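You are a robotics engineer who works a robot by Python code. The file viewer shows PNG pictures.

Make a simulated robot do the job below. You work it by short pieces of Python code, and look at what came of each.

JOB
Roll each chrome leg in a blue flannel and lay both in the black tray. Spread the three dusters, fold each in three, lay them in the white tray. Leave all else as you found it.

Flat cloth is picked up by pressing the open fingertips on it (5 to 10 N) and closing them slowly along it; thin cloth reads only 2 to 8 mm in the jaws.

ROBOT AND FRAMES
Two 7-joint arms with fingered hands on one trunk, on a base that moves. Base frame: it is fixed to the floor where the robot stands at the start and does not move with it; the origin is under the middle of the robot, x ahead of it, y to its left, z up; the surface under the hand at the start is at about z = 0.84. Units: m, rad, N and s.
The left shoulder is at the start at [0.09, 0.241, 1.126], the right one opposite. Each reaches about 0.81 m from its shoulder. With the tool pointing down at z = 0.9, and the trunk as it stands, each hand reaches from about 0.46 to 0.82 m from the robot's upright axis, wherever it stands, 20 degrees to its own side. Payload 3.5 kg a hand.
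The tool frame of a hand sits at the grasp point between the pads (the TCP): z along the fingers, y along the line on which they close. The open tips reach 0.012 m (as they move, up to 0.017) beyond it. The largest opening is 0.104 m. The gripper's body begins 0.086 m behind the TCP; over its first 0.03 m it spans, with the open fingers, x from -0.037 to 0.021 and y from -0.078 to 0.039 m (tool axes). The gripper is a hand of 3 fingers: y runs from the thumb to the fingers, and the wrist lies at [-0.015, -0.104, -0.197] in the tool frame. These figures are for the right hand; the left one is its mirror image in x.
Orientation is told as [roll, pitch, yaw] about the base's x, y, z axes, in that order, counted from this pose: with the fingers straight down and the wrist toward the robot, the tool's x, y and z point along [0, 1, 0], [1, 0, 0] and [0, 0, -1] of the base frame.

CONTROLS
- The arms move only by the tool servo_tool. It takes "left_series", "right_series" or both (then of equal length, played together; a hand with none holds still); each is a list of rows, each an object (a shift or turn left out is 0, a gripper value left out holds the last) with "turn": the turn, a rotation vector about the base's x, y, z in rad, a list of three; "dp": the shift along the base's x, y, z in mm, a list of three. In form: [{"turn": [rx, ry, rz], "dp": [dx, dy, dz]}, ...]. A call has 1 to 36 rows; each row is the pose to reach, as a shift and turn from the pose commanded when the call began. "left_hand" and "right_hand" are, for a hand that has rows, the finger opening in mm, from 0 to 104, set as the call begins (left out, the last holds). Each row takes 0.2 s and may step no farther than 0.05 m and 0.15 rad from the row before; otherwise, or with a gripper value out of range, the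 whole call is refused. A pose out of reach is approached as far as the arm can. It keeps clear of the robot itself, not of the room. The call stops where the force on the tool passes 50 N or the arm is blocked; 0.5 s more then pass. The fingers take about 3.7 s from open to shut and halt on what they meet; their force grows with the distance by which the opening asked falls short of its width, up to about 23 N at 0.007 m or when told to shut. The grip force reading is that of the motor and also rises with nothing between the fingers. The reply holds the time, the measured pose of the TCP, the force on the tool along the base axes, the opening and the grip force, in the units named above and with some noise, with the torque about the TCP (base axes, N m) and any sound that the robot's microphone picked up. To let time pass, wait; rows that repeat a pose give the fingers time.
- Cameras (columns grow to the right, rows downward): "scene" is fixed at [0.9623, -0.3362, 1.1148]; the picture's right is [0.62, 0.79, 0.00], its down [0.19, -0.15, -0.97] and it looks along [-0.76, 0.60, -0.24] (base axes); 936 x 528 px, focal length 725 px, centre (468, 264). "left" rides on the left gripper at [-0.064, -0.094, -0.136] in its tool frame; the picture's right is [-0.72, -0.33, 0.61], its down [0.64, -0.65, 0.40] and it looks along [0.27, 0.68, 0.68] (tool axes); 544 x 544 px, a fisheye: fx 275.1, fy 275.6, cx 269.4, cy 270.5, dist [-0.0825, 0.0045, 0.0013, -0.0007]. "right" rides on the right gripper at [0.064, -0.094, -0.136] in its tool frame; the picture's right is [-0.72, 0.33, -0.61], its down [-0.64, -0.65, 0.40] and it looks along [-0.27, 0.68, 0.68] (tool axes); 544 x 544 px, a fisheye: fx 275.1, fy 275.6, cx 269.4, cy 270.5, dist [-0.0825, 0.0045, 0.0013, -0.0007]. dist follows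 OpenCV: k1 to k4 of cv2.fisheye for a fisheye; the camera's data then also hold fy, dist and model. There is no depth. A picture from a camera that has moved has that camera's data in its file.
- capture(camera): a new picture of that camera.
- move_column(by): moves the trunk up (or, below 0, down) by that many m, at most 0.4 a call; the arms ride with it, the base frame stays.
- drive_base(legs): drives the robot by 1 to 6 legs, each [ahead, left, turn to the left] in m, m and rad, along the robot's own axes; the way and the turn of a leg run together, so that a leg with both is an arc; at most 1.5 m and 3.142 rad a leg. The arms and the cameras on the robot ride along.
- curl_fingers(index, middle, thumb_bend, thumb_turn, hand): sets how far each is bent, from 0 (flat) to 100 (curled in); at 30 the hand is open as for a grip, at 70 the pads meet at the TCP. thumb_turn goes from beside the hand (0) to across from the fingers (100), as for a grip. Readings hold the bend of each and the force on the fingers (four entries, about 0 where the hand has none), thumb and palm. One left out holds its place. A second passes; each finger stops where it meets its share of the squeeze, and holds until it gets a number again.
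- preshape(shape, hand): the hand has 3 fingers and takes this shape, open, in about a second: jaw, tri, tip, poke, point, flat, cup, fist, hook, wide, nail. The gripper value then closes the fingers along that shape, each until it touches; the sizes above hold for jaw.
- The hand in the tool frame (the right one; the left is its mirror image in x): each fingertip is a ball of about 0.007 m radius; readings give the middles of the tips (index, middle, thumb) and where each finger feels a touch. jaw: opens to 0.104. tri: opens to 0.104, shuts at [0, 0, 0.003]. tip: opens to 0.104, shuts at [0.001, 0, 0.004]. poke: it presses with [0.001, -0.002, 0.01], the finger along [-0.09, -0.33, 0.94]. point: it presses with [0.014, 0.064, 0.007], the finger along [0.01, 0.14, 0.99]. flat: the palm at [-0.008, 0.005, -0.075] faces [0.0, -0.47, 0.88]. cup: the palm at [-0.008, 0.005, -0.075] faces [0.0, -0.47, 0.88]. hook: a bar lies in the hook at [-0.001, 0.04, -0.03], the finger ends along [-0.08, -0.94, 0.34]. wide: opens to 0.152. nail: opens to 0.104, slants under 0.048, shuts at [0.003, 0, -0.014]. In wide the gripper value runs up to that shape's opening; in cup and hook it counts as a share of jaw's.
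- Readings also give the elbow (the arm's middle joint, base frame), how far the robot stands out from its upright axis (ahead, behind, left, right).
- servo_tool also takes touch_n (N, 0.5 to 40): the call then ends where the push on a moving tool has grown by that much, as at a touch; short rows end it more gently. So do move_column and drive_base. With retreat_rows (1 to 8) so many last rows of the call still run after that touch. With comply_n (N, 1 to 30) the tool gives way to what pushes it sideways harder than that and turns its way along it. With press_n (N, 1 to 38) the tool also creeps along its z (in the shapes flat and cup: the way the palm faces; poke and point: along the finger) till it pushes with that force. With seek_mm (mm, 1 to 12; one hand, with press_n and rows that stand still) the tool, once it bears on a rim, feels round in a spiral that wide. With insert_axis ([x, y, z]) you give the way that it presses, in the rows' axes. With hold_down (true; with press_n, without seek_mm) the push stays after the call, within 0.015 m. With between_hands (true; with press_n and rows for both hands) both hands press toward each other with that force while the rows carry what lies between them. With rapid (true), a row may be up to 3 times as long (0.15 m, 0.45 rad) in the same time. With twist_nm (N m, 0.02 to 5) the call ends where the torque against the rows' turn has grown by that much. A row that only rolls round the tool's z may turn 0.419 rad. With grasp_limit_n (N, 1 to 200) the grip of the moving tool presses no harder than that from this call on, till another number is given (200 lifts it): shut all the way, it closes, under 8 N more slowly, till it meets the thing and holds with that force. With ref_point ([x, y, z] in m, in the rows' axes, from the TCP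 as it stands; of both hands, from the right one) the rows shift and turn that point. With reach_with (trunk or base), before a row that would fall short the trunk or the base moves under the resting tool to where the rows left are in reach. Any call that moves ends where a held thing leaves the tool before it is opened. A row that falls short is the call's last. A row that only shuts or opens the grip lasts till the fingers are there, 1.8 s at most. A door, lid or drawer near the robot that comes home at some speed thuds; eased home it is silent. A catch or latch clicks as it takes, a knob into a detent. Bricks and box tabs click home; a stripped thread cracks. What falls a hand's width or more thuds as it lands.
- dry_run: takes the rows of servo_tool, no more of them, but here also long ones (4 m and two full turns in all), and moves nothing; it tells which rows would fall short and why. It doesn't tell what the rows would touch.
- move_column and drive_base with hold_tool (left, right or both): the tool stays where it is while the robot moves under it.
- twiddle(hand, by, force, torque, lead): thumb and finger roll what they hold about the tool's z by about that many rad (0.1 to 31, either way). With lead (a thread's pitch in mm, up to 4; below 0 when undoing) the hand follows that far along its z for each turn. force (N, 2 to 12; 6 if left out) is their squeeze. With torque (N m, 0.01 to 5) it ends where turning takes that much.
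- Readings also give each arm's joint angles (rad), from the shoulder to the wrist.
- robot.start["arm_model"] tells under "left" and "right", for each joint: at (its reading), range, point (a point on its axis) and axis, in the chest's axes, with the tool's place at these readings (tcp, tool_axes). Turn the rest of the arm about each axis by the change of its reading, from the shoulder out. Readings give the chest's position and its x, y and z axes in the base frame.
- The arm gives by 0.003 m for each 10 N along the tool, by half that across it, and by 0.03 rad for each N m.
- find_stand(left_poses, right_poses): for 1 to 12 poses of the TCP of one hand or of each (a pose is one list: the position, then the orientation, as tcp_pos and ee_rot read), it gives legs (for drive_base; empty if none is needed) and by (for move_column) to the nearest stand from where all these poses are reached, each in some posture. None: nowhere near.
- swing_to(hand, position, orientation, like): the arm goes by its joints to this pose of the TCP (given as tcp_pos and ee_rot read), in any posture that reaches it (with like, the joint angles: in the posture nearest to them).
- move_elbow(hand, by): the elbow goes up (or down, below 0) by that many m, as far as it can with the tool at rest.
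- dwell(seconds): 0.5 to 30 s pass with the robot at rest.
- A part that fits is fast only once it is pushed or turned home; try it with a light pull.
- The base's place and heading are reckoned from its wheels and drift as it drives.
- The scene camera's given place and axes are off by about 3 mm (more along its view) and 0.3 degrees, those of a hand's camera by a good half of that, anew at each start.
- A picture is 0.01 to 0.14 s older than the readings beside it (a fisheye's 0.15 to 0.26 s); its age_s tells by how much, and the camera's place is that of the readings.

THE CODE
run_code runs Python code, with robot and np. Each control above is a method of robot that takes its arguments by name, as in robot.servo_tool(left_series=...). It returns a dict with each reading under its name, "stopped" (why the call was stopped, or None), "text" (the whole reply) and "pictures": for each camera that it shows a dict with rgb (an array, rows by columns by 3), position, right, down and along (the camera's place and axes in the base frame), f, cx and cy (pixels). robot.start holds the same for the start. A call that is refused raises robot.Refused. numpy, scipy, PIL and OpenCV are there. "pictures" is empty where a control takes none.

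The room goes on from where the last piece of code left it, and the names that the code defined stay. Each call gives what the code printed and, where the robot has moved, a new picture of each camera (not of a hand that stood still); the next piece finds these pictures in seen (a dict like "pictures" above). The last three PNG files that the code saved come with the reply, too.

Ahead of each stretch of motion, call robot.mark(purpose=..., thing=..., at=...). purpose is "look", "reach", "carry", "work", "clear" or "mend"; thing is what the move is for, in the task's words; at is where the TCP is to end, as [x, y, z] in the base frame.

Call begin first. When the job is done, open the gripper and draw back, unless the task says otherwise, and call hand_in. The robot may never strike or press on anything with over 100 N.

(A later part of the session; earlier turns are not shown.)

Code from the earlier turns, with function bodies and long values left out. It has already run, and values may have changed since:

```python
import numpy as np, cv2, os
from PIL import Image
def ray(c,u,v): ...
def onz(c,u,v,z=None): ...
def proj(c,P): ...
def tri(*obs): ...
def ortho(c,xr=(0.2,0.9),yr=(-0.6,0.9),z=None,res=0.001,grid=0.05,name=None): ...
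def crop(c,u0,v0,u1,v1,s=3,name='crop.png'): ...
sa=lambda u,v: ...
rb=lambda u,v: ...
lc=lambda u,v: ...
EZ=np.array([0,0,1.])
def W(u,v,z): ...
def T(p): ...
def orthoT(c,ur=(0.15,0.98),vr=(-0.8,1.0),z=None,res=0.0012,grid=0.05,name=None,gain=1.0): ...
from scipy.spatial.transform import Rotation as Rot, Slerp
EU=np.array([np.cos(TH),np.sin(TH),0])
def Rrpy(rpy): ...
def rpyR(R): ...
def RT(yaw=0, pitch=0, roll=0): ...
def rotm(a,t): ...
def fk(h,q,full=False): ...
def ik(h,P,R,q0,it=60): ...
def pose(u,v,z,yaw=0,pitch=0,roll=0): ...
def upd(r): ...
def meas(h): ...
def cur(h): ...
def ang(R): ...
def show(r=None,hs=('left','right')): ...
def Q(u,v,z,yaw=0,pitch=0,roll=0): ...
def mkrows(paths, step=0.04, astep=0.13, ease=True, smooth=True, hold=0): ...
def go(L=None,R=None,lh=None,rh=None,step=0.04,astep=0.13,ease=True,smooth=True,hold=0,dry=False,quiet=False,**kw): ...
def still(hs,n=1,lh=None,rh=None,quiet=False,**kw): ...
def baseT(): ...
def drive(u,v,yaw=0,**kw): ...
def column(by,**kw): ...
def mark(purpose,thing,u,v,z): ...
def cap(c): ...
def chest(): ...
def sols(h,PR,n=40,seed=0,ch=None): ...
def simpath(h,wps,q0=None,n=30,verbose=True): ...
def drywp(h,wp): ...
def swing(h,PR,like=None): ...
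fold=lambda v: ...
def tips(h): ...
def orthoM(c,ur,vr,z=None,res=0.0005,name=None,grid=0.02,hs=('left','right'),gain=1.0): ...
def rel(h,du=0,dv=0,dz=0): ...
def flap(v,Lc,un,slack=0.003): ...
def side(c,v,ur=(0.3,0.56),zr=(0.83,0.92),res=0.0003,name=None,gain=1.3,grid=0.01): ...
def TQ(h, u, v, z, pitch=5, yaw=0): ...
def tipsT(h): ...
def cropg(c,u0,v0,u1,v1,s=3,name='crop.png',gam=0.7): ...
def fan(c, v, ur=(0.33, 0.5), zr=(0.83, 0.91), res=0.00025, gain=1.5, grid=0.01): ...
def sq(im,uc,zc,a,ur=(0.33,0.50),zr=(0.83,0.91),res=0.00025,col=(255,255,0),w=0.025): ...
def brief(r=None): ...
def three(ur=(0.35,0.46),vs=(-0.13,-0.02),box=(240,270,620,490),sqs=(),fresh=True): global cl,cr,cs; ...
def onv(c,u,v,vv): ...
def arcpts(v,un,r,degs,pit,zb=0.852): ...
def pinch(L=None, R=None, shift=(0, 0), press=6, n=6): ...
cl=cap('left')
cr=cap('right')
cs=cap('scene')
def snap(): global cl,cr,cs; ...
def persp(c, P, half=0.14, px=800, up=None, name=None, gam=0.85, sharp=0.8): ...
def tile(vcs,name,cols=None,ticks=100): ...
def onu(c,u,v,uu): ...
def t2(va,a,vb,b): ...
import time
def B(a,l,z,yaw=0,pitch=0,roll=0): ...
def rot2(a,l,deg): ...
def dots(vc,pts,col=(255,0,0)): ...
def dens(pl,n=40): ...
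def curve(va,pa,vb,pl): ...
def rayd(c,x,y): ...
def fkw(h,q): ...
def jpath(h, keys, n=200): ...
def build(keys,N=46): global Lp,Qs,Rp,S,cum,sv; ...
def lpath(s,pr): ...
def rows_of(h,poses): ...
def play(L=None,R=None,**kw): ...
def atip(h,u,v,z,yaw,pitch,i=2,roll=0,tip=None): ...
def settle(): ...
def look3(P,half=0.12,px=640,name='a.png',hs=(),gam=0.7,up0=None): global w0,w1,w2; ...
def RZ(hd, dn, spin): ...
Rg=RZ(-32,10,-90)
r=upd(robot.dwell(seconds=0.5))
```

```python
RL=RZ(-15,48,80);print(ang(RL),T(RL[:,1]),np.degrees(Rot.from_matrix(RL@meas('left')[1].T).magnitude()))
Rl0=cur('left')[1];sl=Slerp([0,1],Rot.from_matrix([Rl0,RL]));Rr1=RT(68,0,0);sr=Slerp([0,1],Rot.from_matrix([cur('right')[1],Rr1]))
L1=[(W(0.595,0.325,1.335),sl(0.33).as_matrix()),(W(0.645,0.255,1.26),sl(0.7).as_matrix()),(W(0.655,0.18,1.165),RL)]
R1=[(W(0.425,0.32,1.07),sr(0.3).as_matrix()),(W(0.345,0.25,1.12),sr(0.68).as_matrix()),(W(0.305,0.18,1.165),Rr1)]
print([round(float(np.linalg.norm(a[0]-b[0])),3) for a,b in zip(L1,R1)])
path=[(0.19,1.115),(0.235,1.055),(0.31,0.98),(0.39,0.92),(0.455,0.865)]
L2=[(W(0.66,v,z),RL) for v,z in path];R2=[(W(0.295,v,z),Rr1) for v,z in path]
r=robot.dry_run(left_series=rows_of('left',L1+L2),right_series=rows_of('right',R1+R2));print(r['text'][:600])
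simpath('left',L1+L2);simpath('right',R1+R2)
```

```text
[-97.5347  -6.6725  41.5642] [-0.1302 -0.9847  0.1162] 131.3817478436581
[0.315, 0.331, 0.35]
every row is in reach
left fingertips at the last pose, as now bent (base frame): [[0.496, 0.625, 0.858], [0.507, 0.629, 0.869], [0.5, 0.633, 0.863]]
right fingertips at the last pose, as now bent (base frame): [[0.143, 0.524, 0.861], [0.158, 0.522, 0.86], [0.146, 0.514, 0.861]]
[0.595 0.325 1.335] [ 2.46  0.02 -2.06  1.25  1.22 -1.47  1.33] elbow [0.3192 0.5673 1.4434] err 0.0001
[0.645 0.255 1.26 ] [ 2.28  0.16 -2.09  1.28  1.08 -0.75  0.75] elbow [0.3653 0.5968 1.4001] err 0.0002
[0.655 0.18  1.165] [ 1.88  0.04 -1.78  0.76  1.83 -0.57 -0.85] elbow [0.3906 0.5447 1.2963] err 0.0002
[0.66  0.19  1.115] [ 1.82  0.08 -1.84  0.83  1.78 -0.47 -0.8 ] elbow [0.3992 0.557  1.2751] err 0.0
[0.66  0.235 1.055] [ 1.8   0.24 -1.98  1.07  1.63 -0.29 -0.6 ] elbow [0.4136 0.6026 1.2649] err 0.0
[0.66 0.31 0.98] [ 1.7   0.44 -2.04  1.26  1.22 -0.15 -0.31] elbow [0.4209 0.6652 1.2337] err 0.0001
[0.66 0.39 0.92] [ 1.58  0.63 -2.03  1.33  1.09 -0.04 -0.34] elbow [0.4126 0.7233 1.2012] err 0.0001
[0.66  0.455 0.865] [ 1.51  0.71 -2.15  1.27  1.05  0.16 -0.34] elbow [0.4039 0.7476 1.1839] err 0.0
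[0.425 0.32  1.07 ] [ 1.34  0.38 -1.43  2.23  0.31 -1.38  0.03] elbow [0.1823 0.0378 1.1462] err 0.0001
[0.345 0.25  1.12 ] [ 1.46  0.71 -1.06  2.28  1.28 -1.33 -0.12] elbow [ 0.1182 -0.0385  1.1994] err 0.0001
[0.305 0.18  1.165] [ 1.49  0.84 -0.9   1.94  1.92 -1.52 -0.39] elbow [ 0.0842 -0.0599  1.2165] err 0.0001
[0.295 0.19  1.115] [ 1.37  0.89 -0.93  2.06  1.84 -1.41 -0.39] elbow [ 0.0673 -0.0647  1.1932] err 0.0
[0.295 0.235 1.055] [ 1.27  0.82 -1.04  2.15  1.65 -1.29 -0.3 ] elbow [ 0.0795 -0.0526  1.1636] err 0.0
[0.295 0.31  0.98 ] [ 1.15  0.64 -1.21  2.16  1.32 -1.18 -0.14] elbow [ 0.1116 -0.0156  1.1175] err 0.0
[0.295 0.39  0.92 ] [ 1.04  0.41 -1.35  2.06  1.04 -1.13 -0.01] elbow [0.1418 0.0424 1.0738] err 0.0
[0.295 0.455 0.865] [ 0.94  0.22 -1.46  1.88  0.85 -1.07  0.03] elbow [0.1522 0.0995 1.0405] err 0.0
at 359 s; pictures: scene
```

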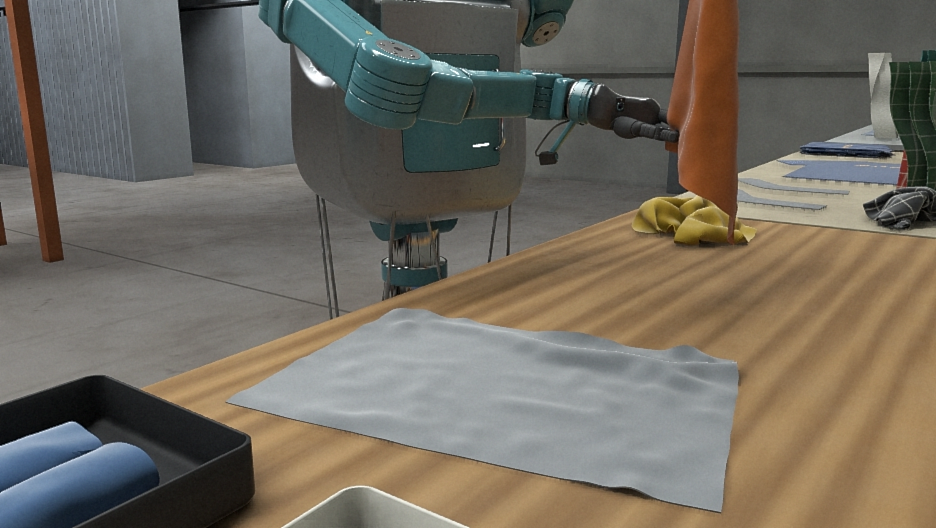

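```python
mark('work','orange duster',0.655,0.18,1.165)
go(L=L1,R=R1,astep=0.11,step=0.03)
settle()
Pm=W(0.48,0.18,1.04)
vs=persp(cs,Pm,half=0.26,px=900,gam=0.7);v0=persp(cl,Pm+W(0.08,0,0.03),half=0.22,px=900,up=EU,gam=0.7);v1=persp(cr,Pm-W(0.05,0,0),half=0.22,px=900,up=EU,gam=0.7);tile([vs],'a.png');tile([v0,v1],'b.png')
```

```text
L uvz [0.6543 0.1797 1.1642] ypr [-97.4  -7.   41.6] F [-1.  -2.9  0.4] open 0.0 gf 22.5 ff [0.0, 0.0, 0.1, 0.0, 0.1, 0.0]
R uvz [0.305  0.1807 1.1654] ypr [68.   0.1 -0.1] F [ 0.1 -0.  -1.4] open 0.0 gf 23.6 ff [0.1, 0.0, 0.0, 0.0, 0.1, 0.0]
  | left joints allow a turn about the tool's z of: [0.175, 0.0]
  | right joints allow a turn about the tool's z of: [3.84, -2.618]
  | stops so far: 1, the hardest at 85 N
settle 3 3.3
at 367 s; pictures: scene, right, left, a.png, b.png
```

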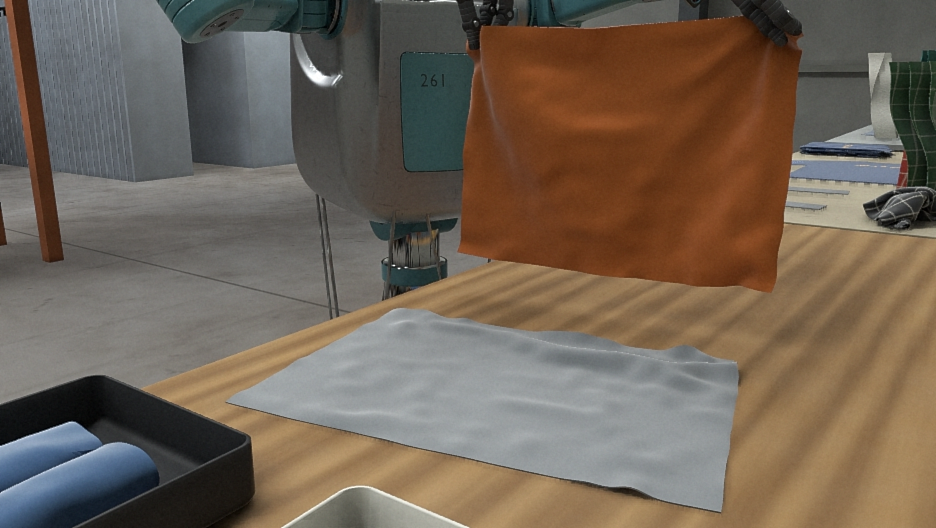

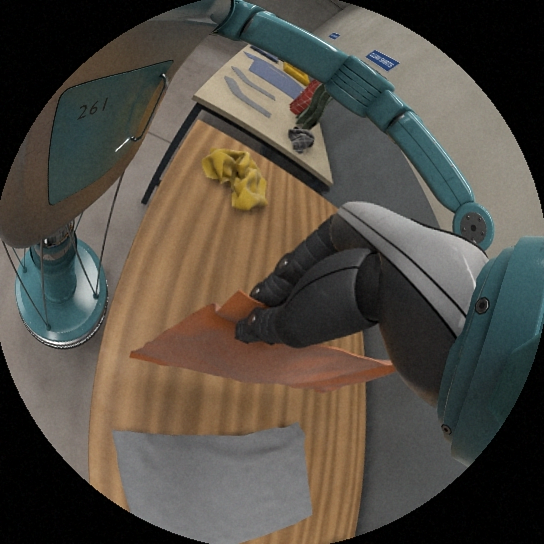

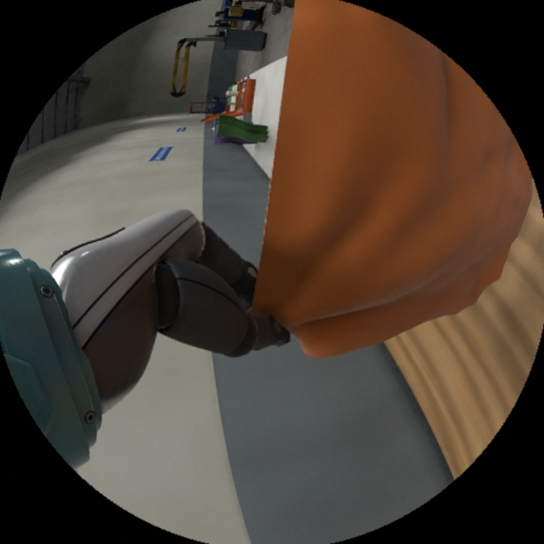

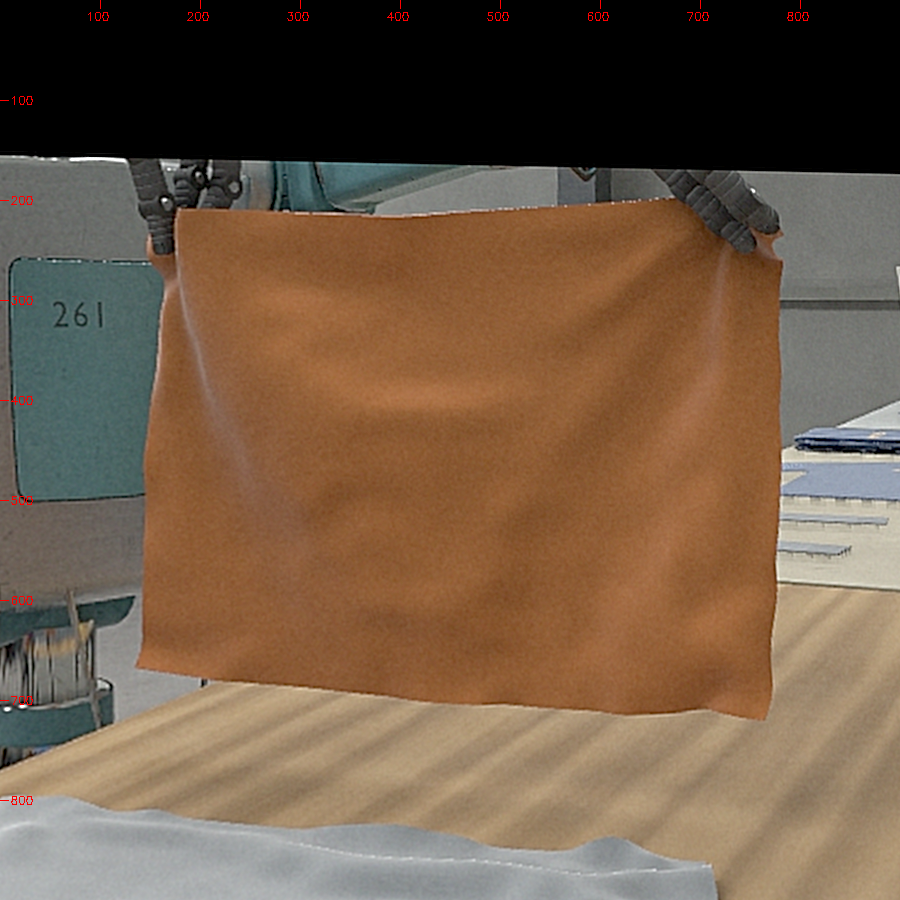

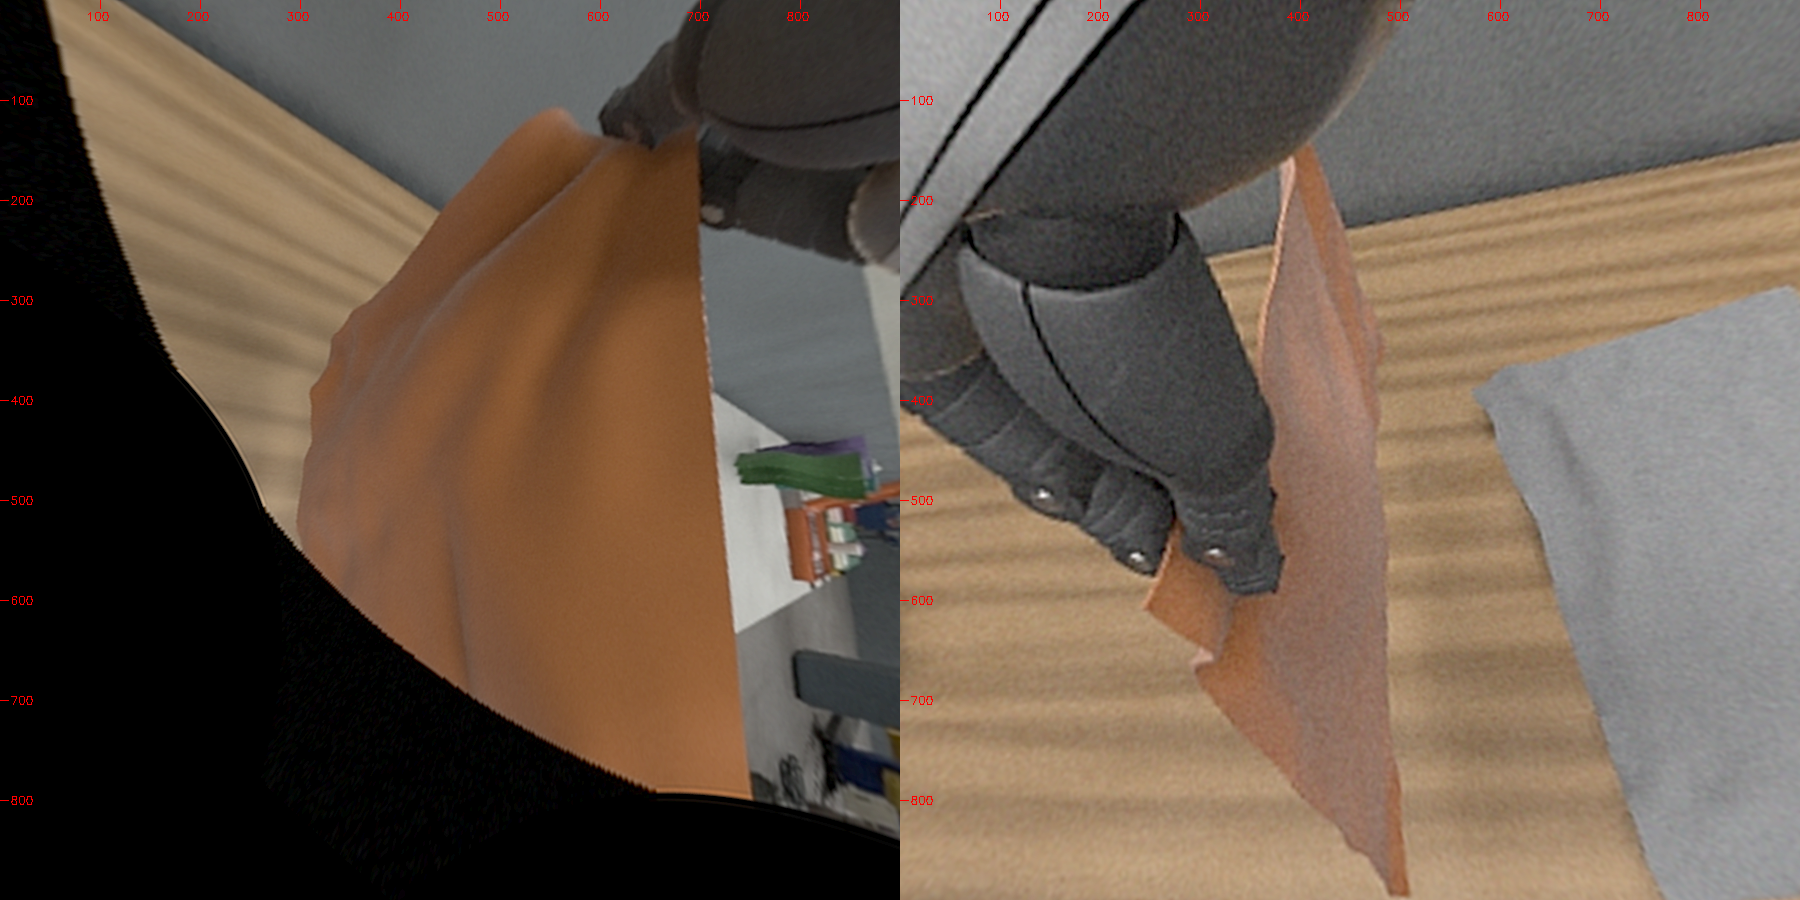

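```python
print('grey A',T(onz(v1,573,392,0.845)),'D',T(onz(v1,893,287,0.845)))
path=[(0.185,1.115),(0.225,1.055),(0.30,0.98),(0.385,0.915),(0.455,0.868)]
L2=[(W(0.655,v,z+0.002),RL) for v,z in path];R2=[(W(0.304,v,z-0.002),Rr1) for v,z in path]
mark('work','orange duster',0.655,0.455,0.87)
go(L=L2,R=R2,step=0.025)
snap()
vs=persp(cs,W(0.48,0.32,0.86),half=0.26,px=1000,gam=0.7);tile([vs],'a.png')
Image.fromarray(np.hstack([orthoM(c,(0.2,0.75),(0.05,0.53),z=0.846,res=0.0008,grid=0.05) for c in(cl,cr,cs)])).save('b.png')
```

```text
grey A [0.6399 0.1167 0.845 ] D [ 0.7017 -0.162   0.845 ]
L uvz [0.6547 0.4552 0.8695] ypr [-97.8  -6.7  41.4] F [-1.  -2.5  1.1] open 0.0 gf 23.0 ff [0.0, 0.0, 0.0, 0.0, 0.1, 0.0]
R uvz [0.3037 0.4555 0.8656] ypr [68.  0.  0.] F [ 0.4 -0.3 -0.4] open 0.0 gf 23.2 ff [0.0, 0.0, 0.0, 0.0, 0.1, 0.1]
  | left joints allow a turn about the tool's z of: [4.189, 0.0]
  | right joints allow a turn about the tool's z of: [1.047, -1.92]
  | stops so far: 1, the hardest at 85 N
at 372 s; pictures: scene, right, left, a.png, b.png
```

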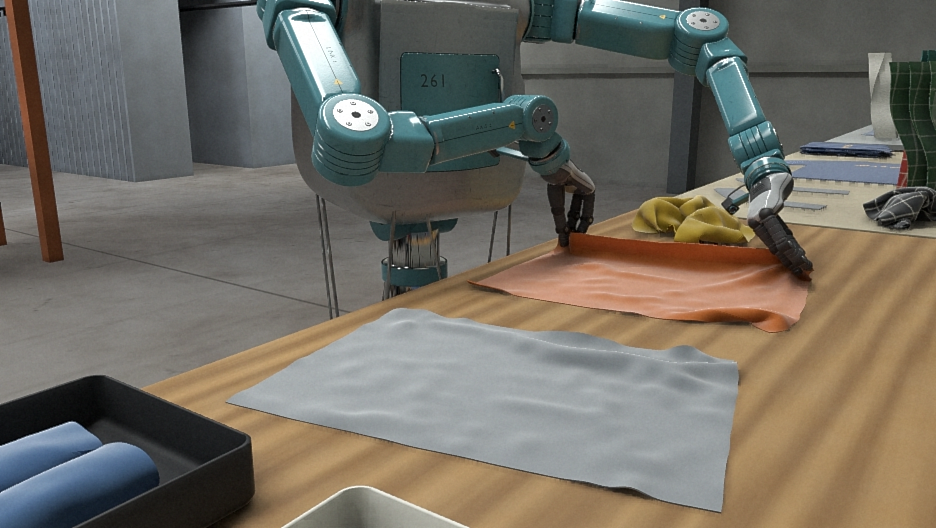

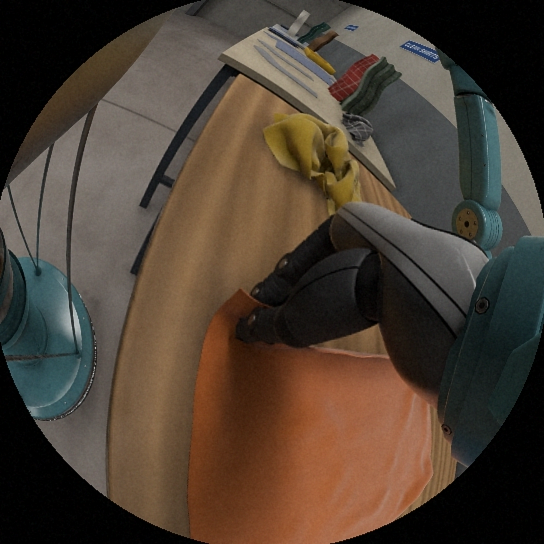

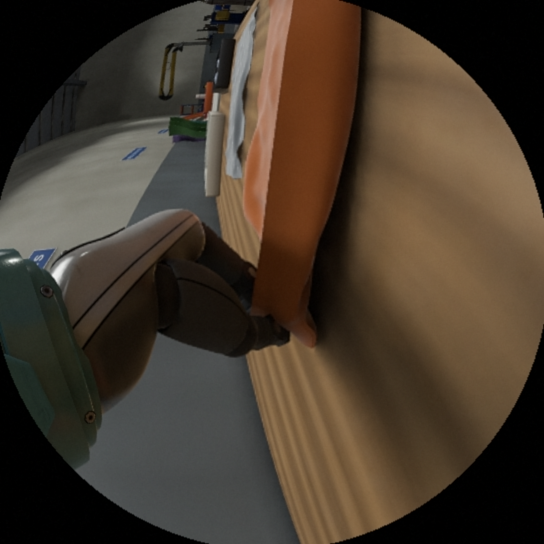

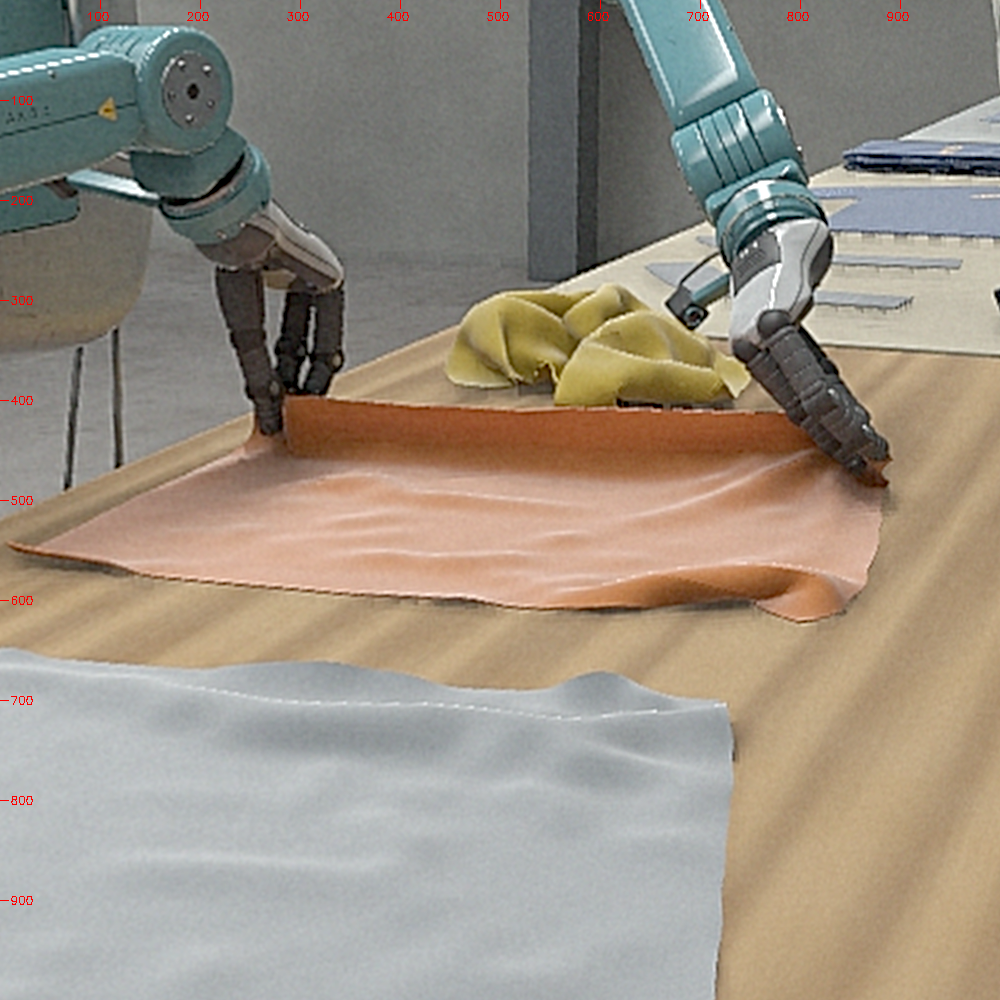

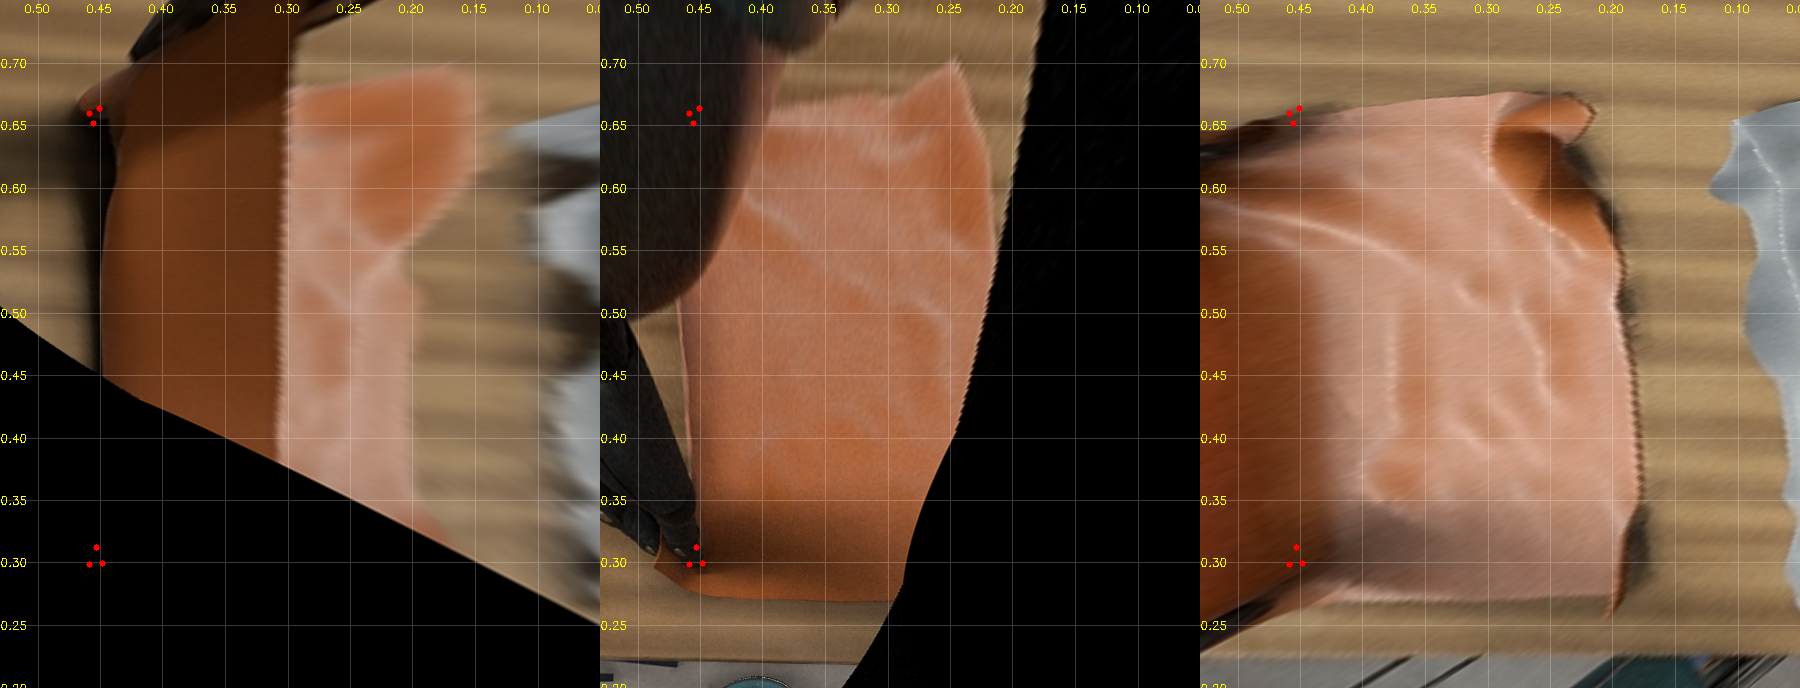

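```python
go(L=[(W(0.655,0.465,0.864),RL)],R=[(W(0.304,0.465,0.859),Rr1)],step=0.006,ease=False,quiet=True)
mark('clear','orange duster',0.62,0.50,0.98)
go(L=[(W(0.656,0.472,0.866),RL),(W(0.662,0.478,0.885),RL)],R=[(W(0.304,0.472,0.861),Rr1),(W(0.302,0.478,0.88),Rr1)],lh=34,rh=34,step=0.005,ease=False,quiet=True)
Lw=[Q(0.66,0.49,0.93,-85,-7,32),Q(0.62,0.50,1.02,-35,-10,5)];Rw=[Q(0.31,0.47,0.93,60,0),Q(0.46,0.20,1.04,-5,-5)]
r=robot.dry_run(left_series=rows_of('left',Lw),right_series=rows_of('right',Rw));print(r['text'].split('\n')[0])
go(L=Lw,R=Rw)
snap()
look3(W(0.65,0.23,0.855),0.08,gam=0.8,up0=EZ+0.6*EU)
Image.fromarray(np.hstack([orthoM(c,(0.2,0.75),(0.08,0.56),z=0.846,res=0.0008,grid=0.05) for c in(cl,cr,cs)])).save('b.png')
```

```text
every row is in reach
L uvz [0.6201 0.4998 1.0199] ypr [-34.9 -10.    5. ] F [ 0.6 -0.9 -0.3] open 0.0352 gf 0.1 ff [0.0, 0.0, 0.0, 0.0, 0.1, 0.0]
R uvz [0.4598 0.1997 1.0401] ypr [-5.  -4.9  0.1] F [-0.2  0.1 -0.6] open 0.0331 gf 0.0 ff [0.0, 0.0, 0.0, 0.0, 0.0, 0.0]
  | left joints allow a turn about the tool's z of: [2.094, -2.967]
  | right joints allow a turn about the tool's z of: [2.618, -2.443]
  | stops so far: 1, the hardest at 85 N
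at 378 s; pictures: scene, right, left, a.png, b.png
```

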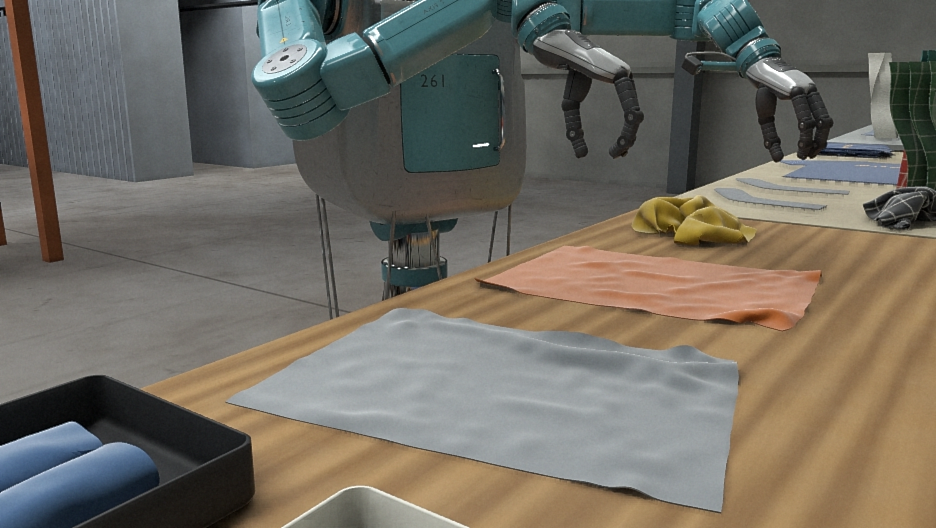

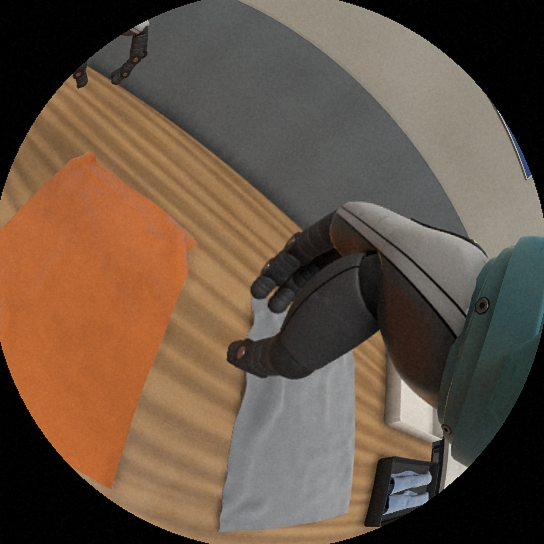

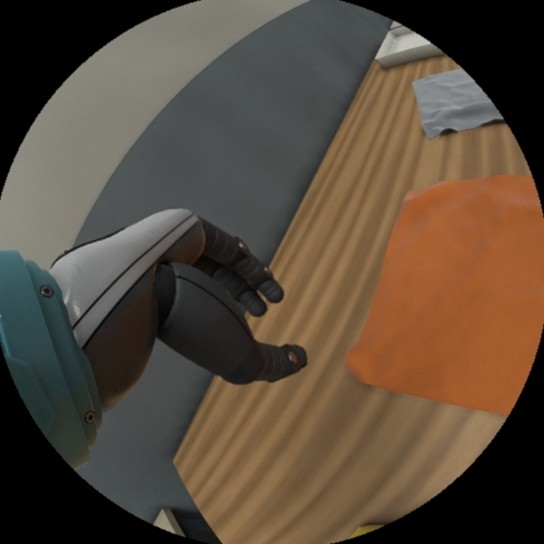

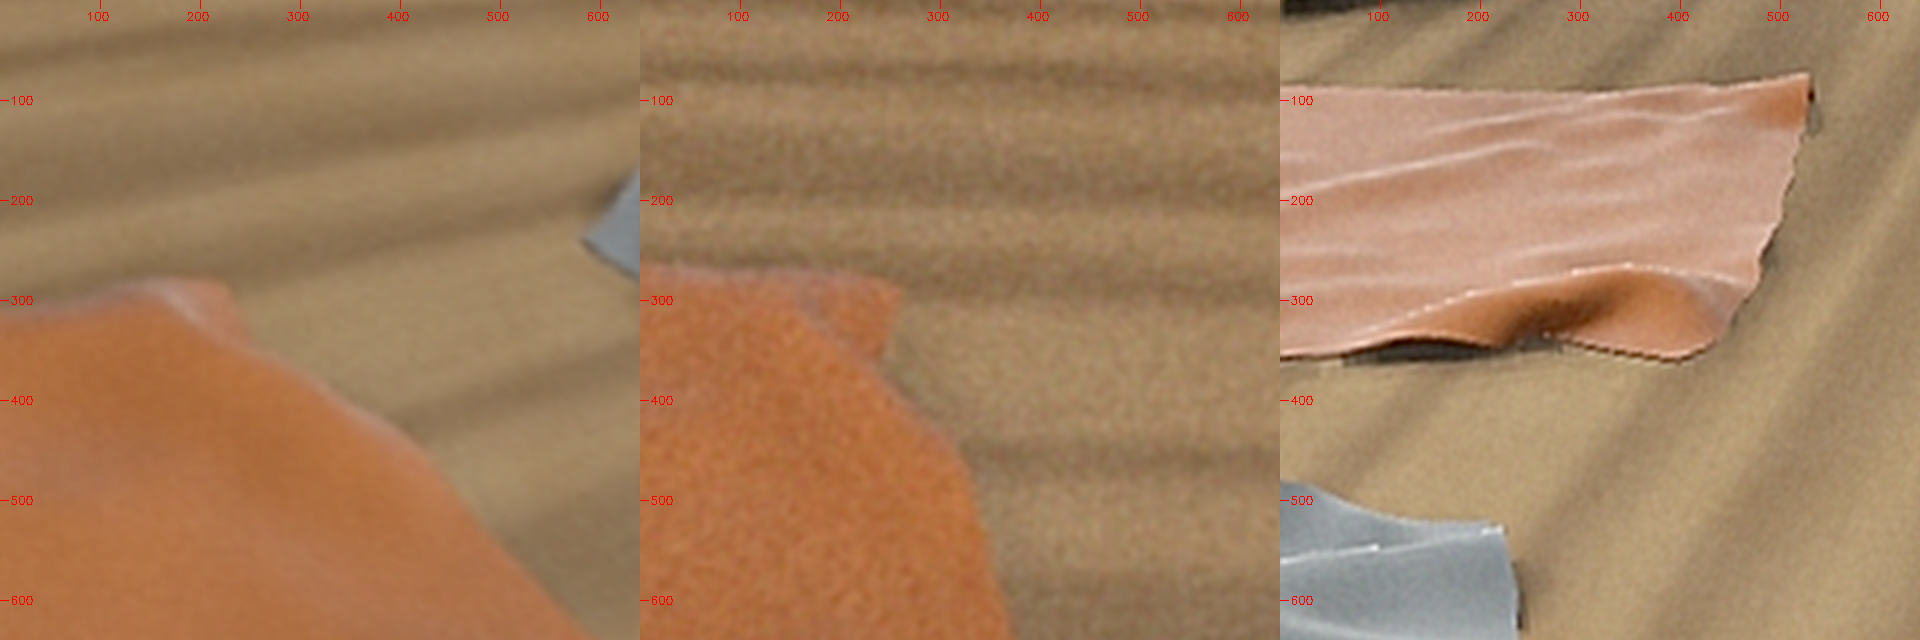

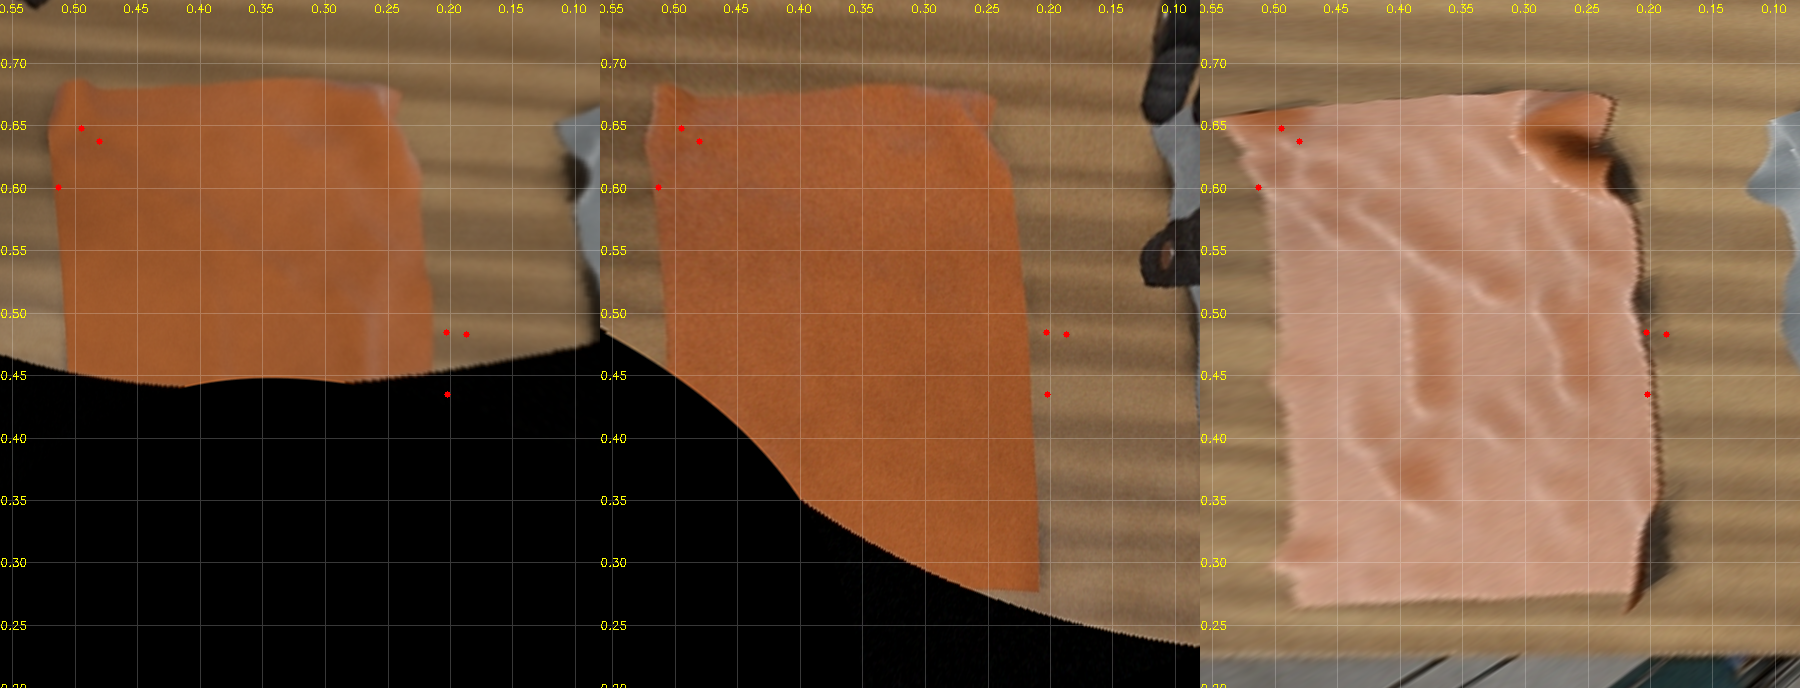

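```python
mark('reach','yellow duster',0.43,0.90,1.02)
drive(-0.16,0.66,0)
snap()
Po=W(0.42,0.73,0.87)
v0=persp(cl,Po,half=0.15,px=950,gam=0.9);v1=persp(cr,Po,half=0.15,px=950,gam=0.9);tile([v0,v1],'a.png')
v2=persp(cs,Po,half=0.15,px=900,gam=0.9);tile([v2],'c.png');print(T(cl['position']),T(cr['position']))
```

```text
base [-0.1567  0.6673 -0.8999]
L uvz [0.4267 0.92   1.02  ] ypr [-15.4 -10.2   4.8] F [-0.2 -0.9  0.2] open 0.0352 gf 0.0 ff [0.0, 0.0, 0.0, 0.1, 0.1, 0.0]
R uvz [0.3759 0.5841 1.0412] ypr [14.7 -5.  -0.3] F [ 0.4  0.4 -1.3] open 0.0331 gf 0.1 ff [0.0, 0.0, 0.0, 0.0, 0.0, 0.0]
  | stops so far: 1, the hardest at 85 N
[0.2959 0.8792 1.1315] [0.2563 0.6203 1.1671]
at 380 s; pictures: scene, right, left, a.png, c.png
```

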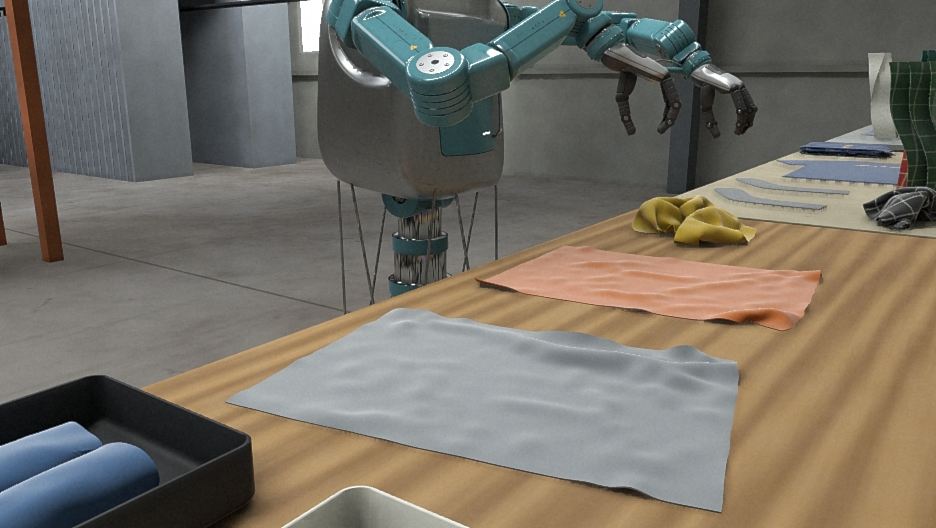

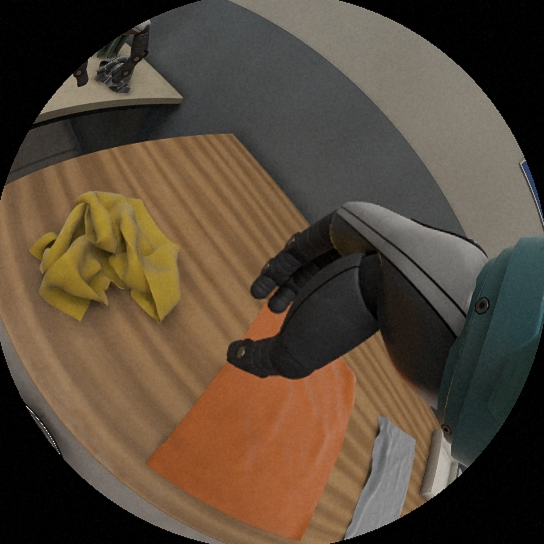

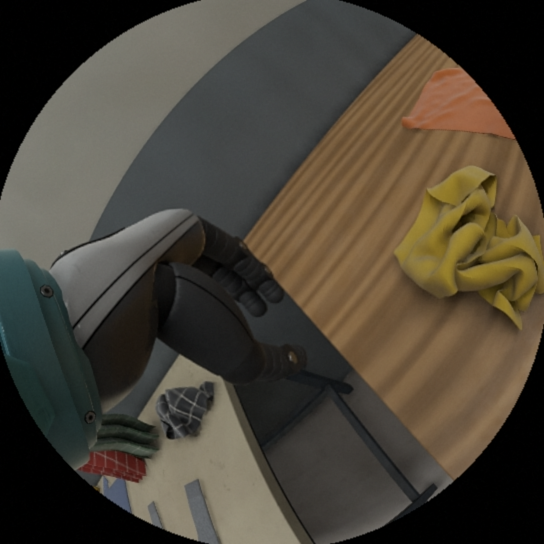

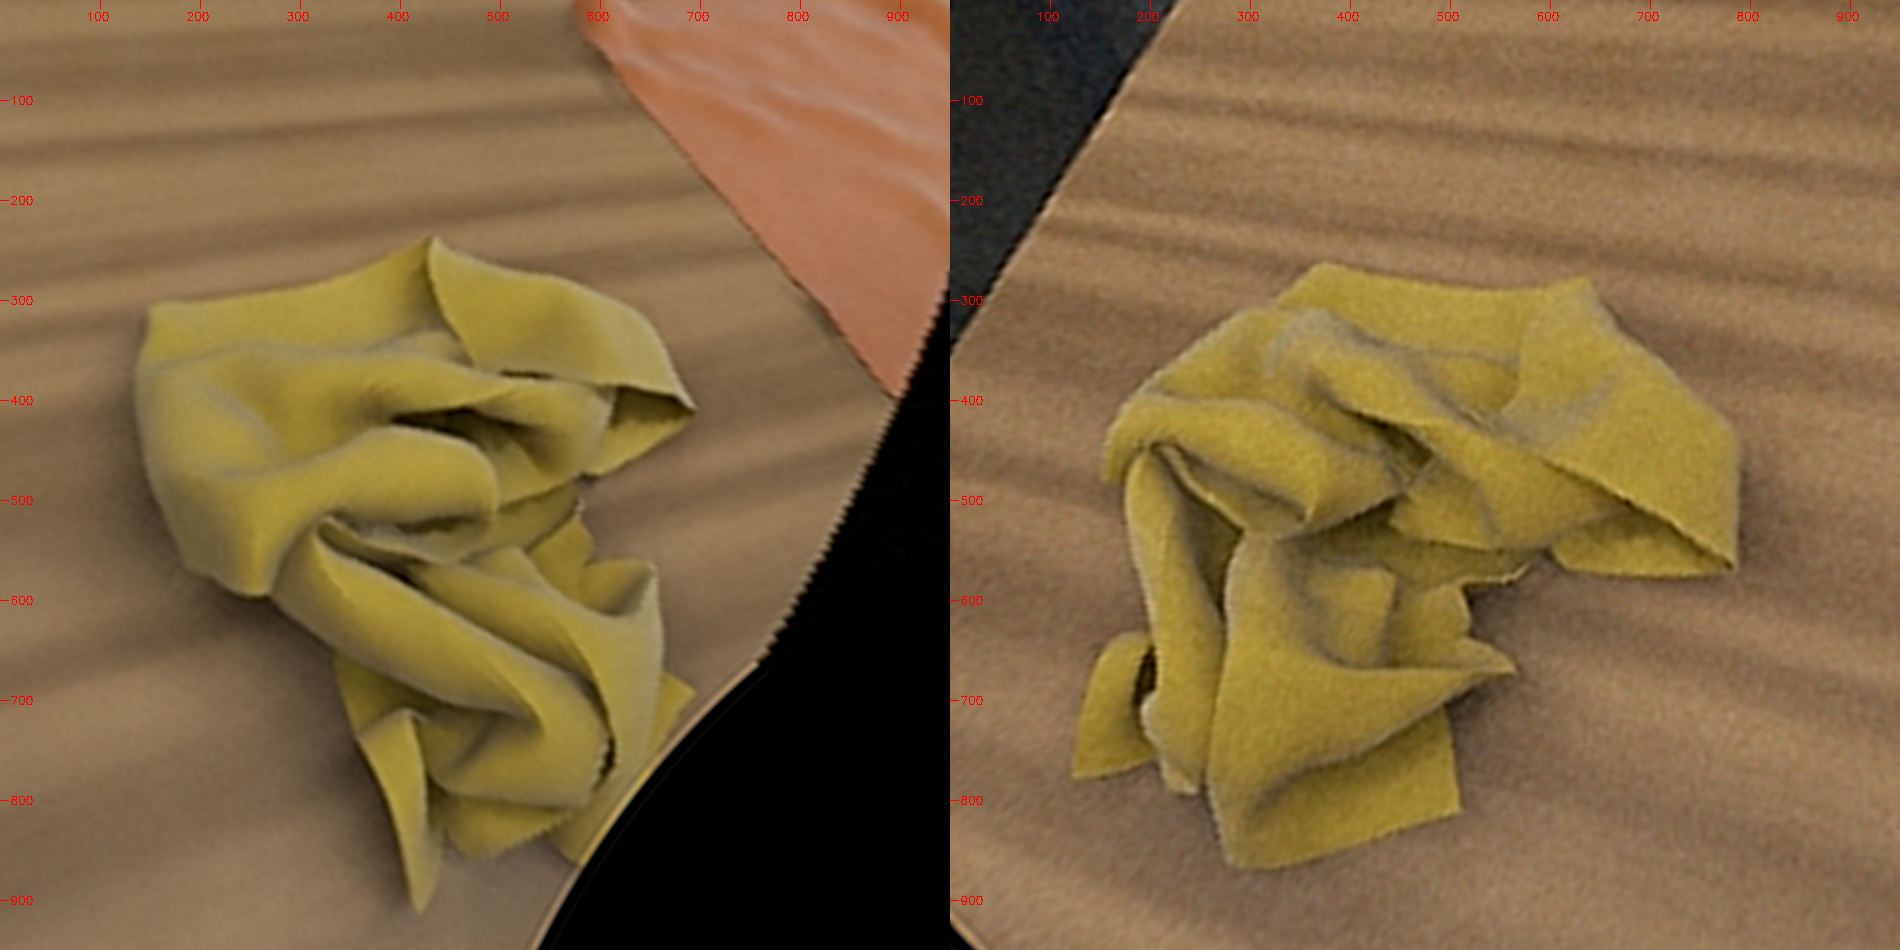

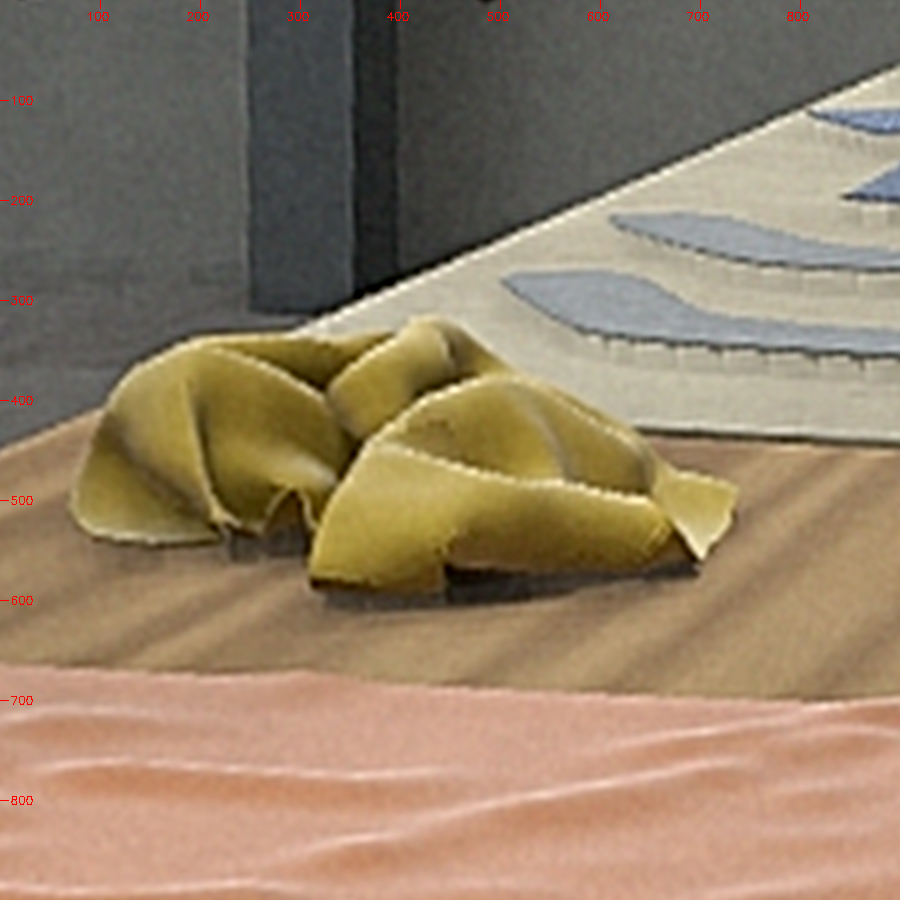

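```python
for n,a,b in [('K1',(420,912),(122,777)),('K2',(697,692),(511,812)),('K1top',(412,712),(190,635)),('f',(697,410),(785,572)),('g',(435,238),(638,277)),('h',(150,305),(372,264)),('i',(655,563),(566,672))]:
    print(n,t2(v0,a,v1,b))
Pc=W(0.335,0.77,0.86)
w0=persp(cl,Pc,half=0.07,px=900,up=EU,gam=0.8);w1=persp(cr,Pc,half=0.07,px=900,up=EU,gam=0.8);tile([w0,w1],'a.png')
```

```text
K1 (array([0.3074, 0.8026, 0.8659]), [0.0046, 0.0046])
K2 (array([0.3288, 0.6913, 0.856 ]), [0.0038, 0.0038])
K1top (array([0.3482, 0.79  , 0.8868]), [0.0056, 0.0056])
f (array([0.417 , 0.6321, 0.8616]), [0.0054, 0.0054])
g (array([0.5108, 0.6986, 0.8716]), [0.0035, 0.0035])
h (array([0.5109, 0.8017, 0.8625]), [0.0043, 0.0043])
i (array([0.3694, 0.6857, 0.8646]), [0.0041, 0.0041])
at 380 s; pictures: a.png
```

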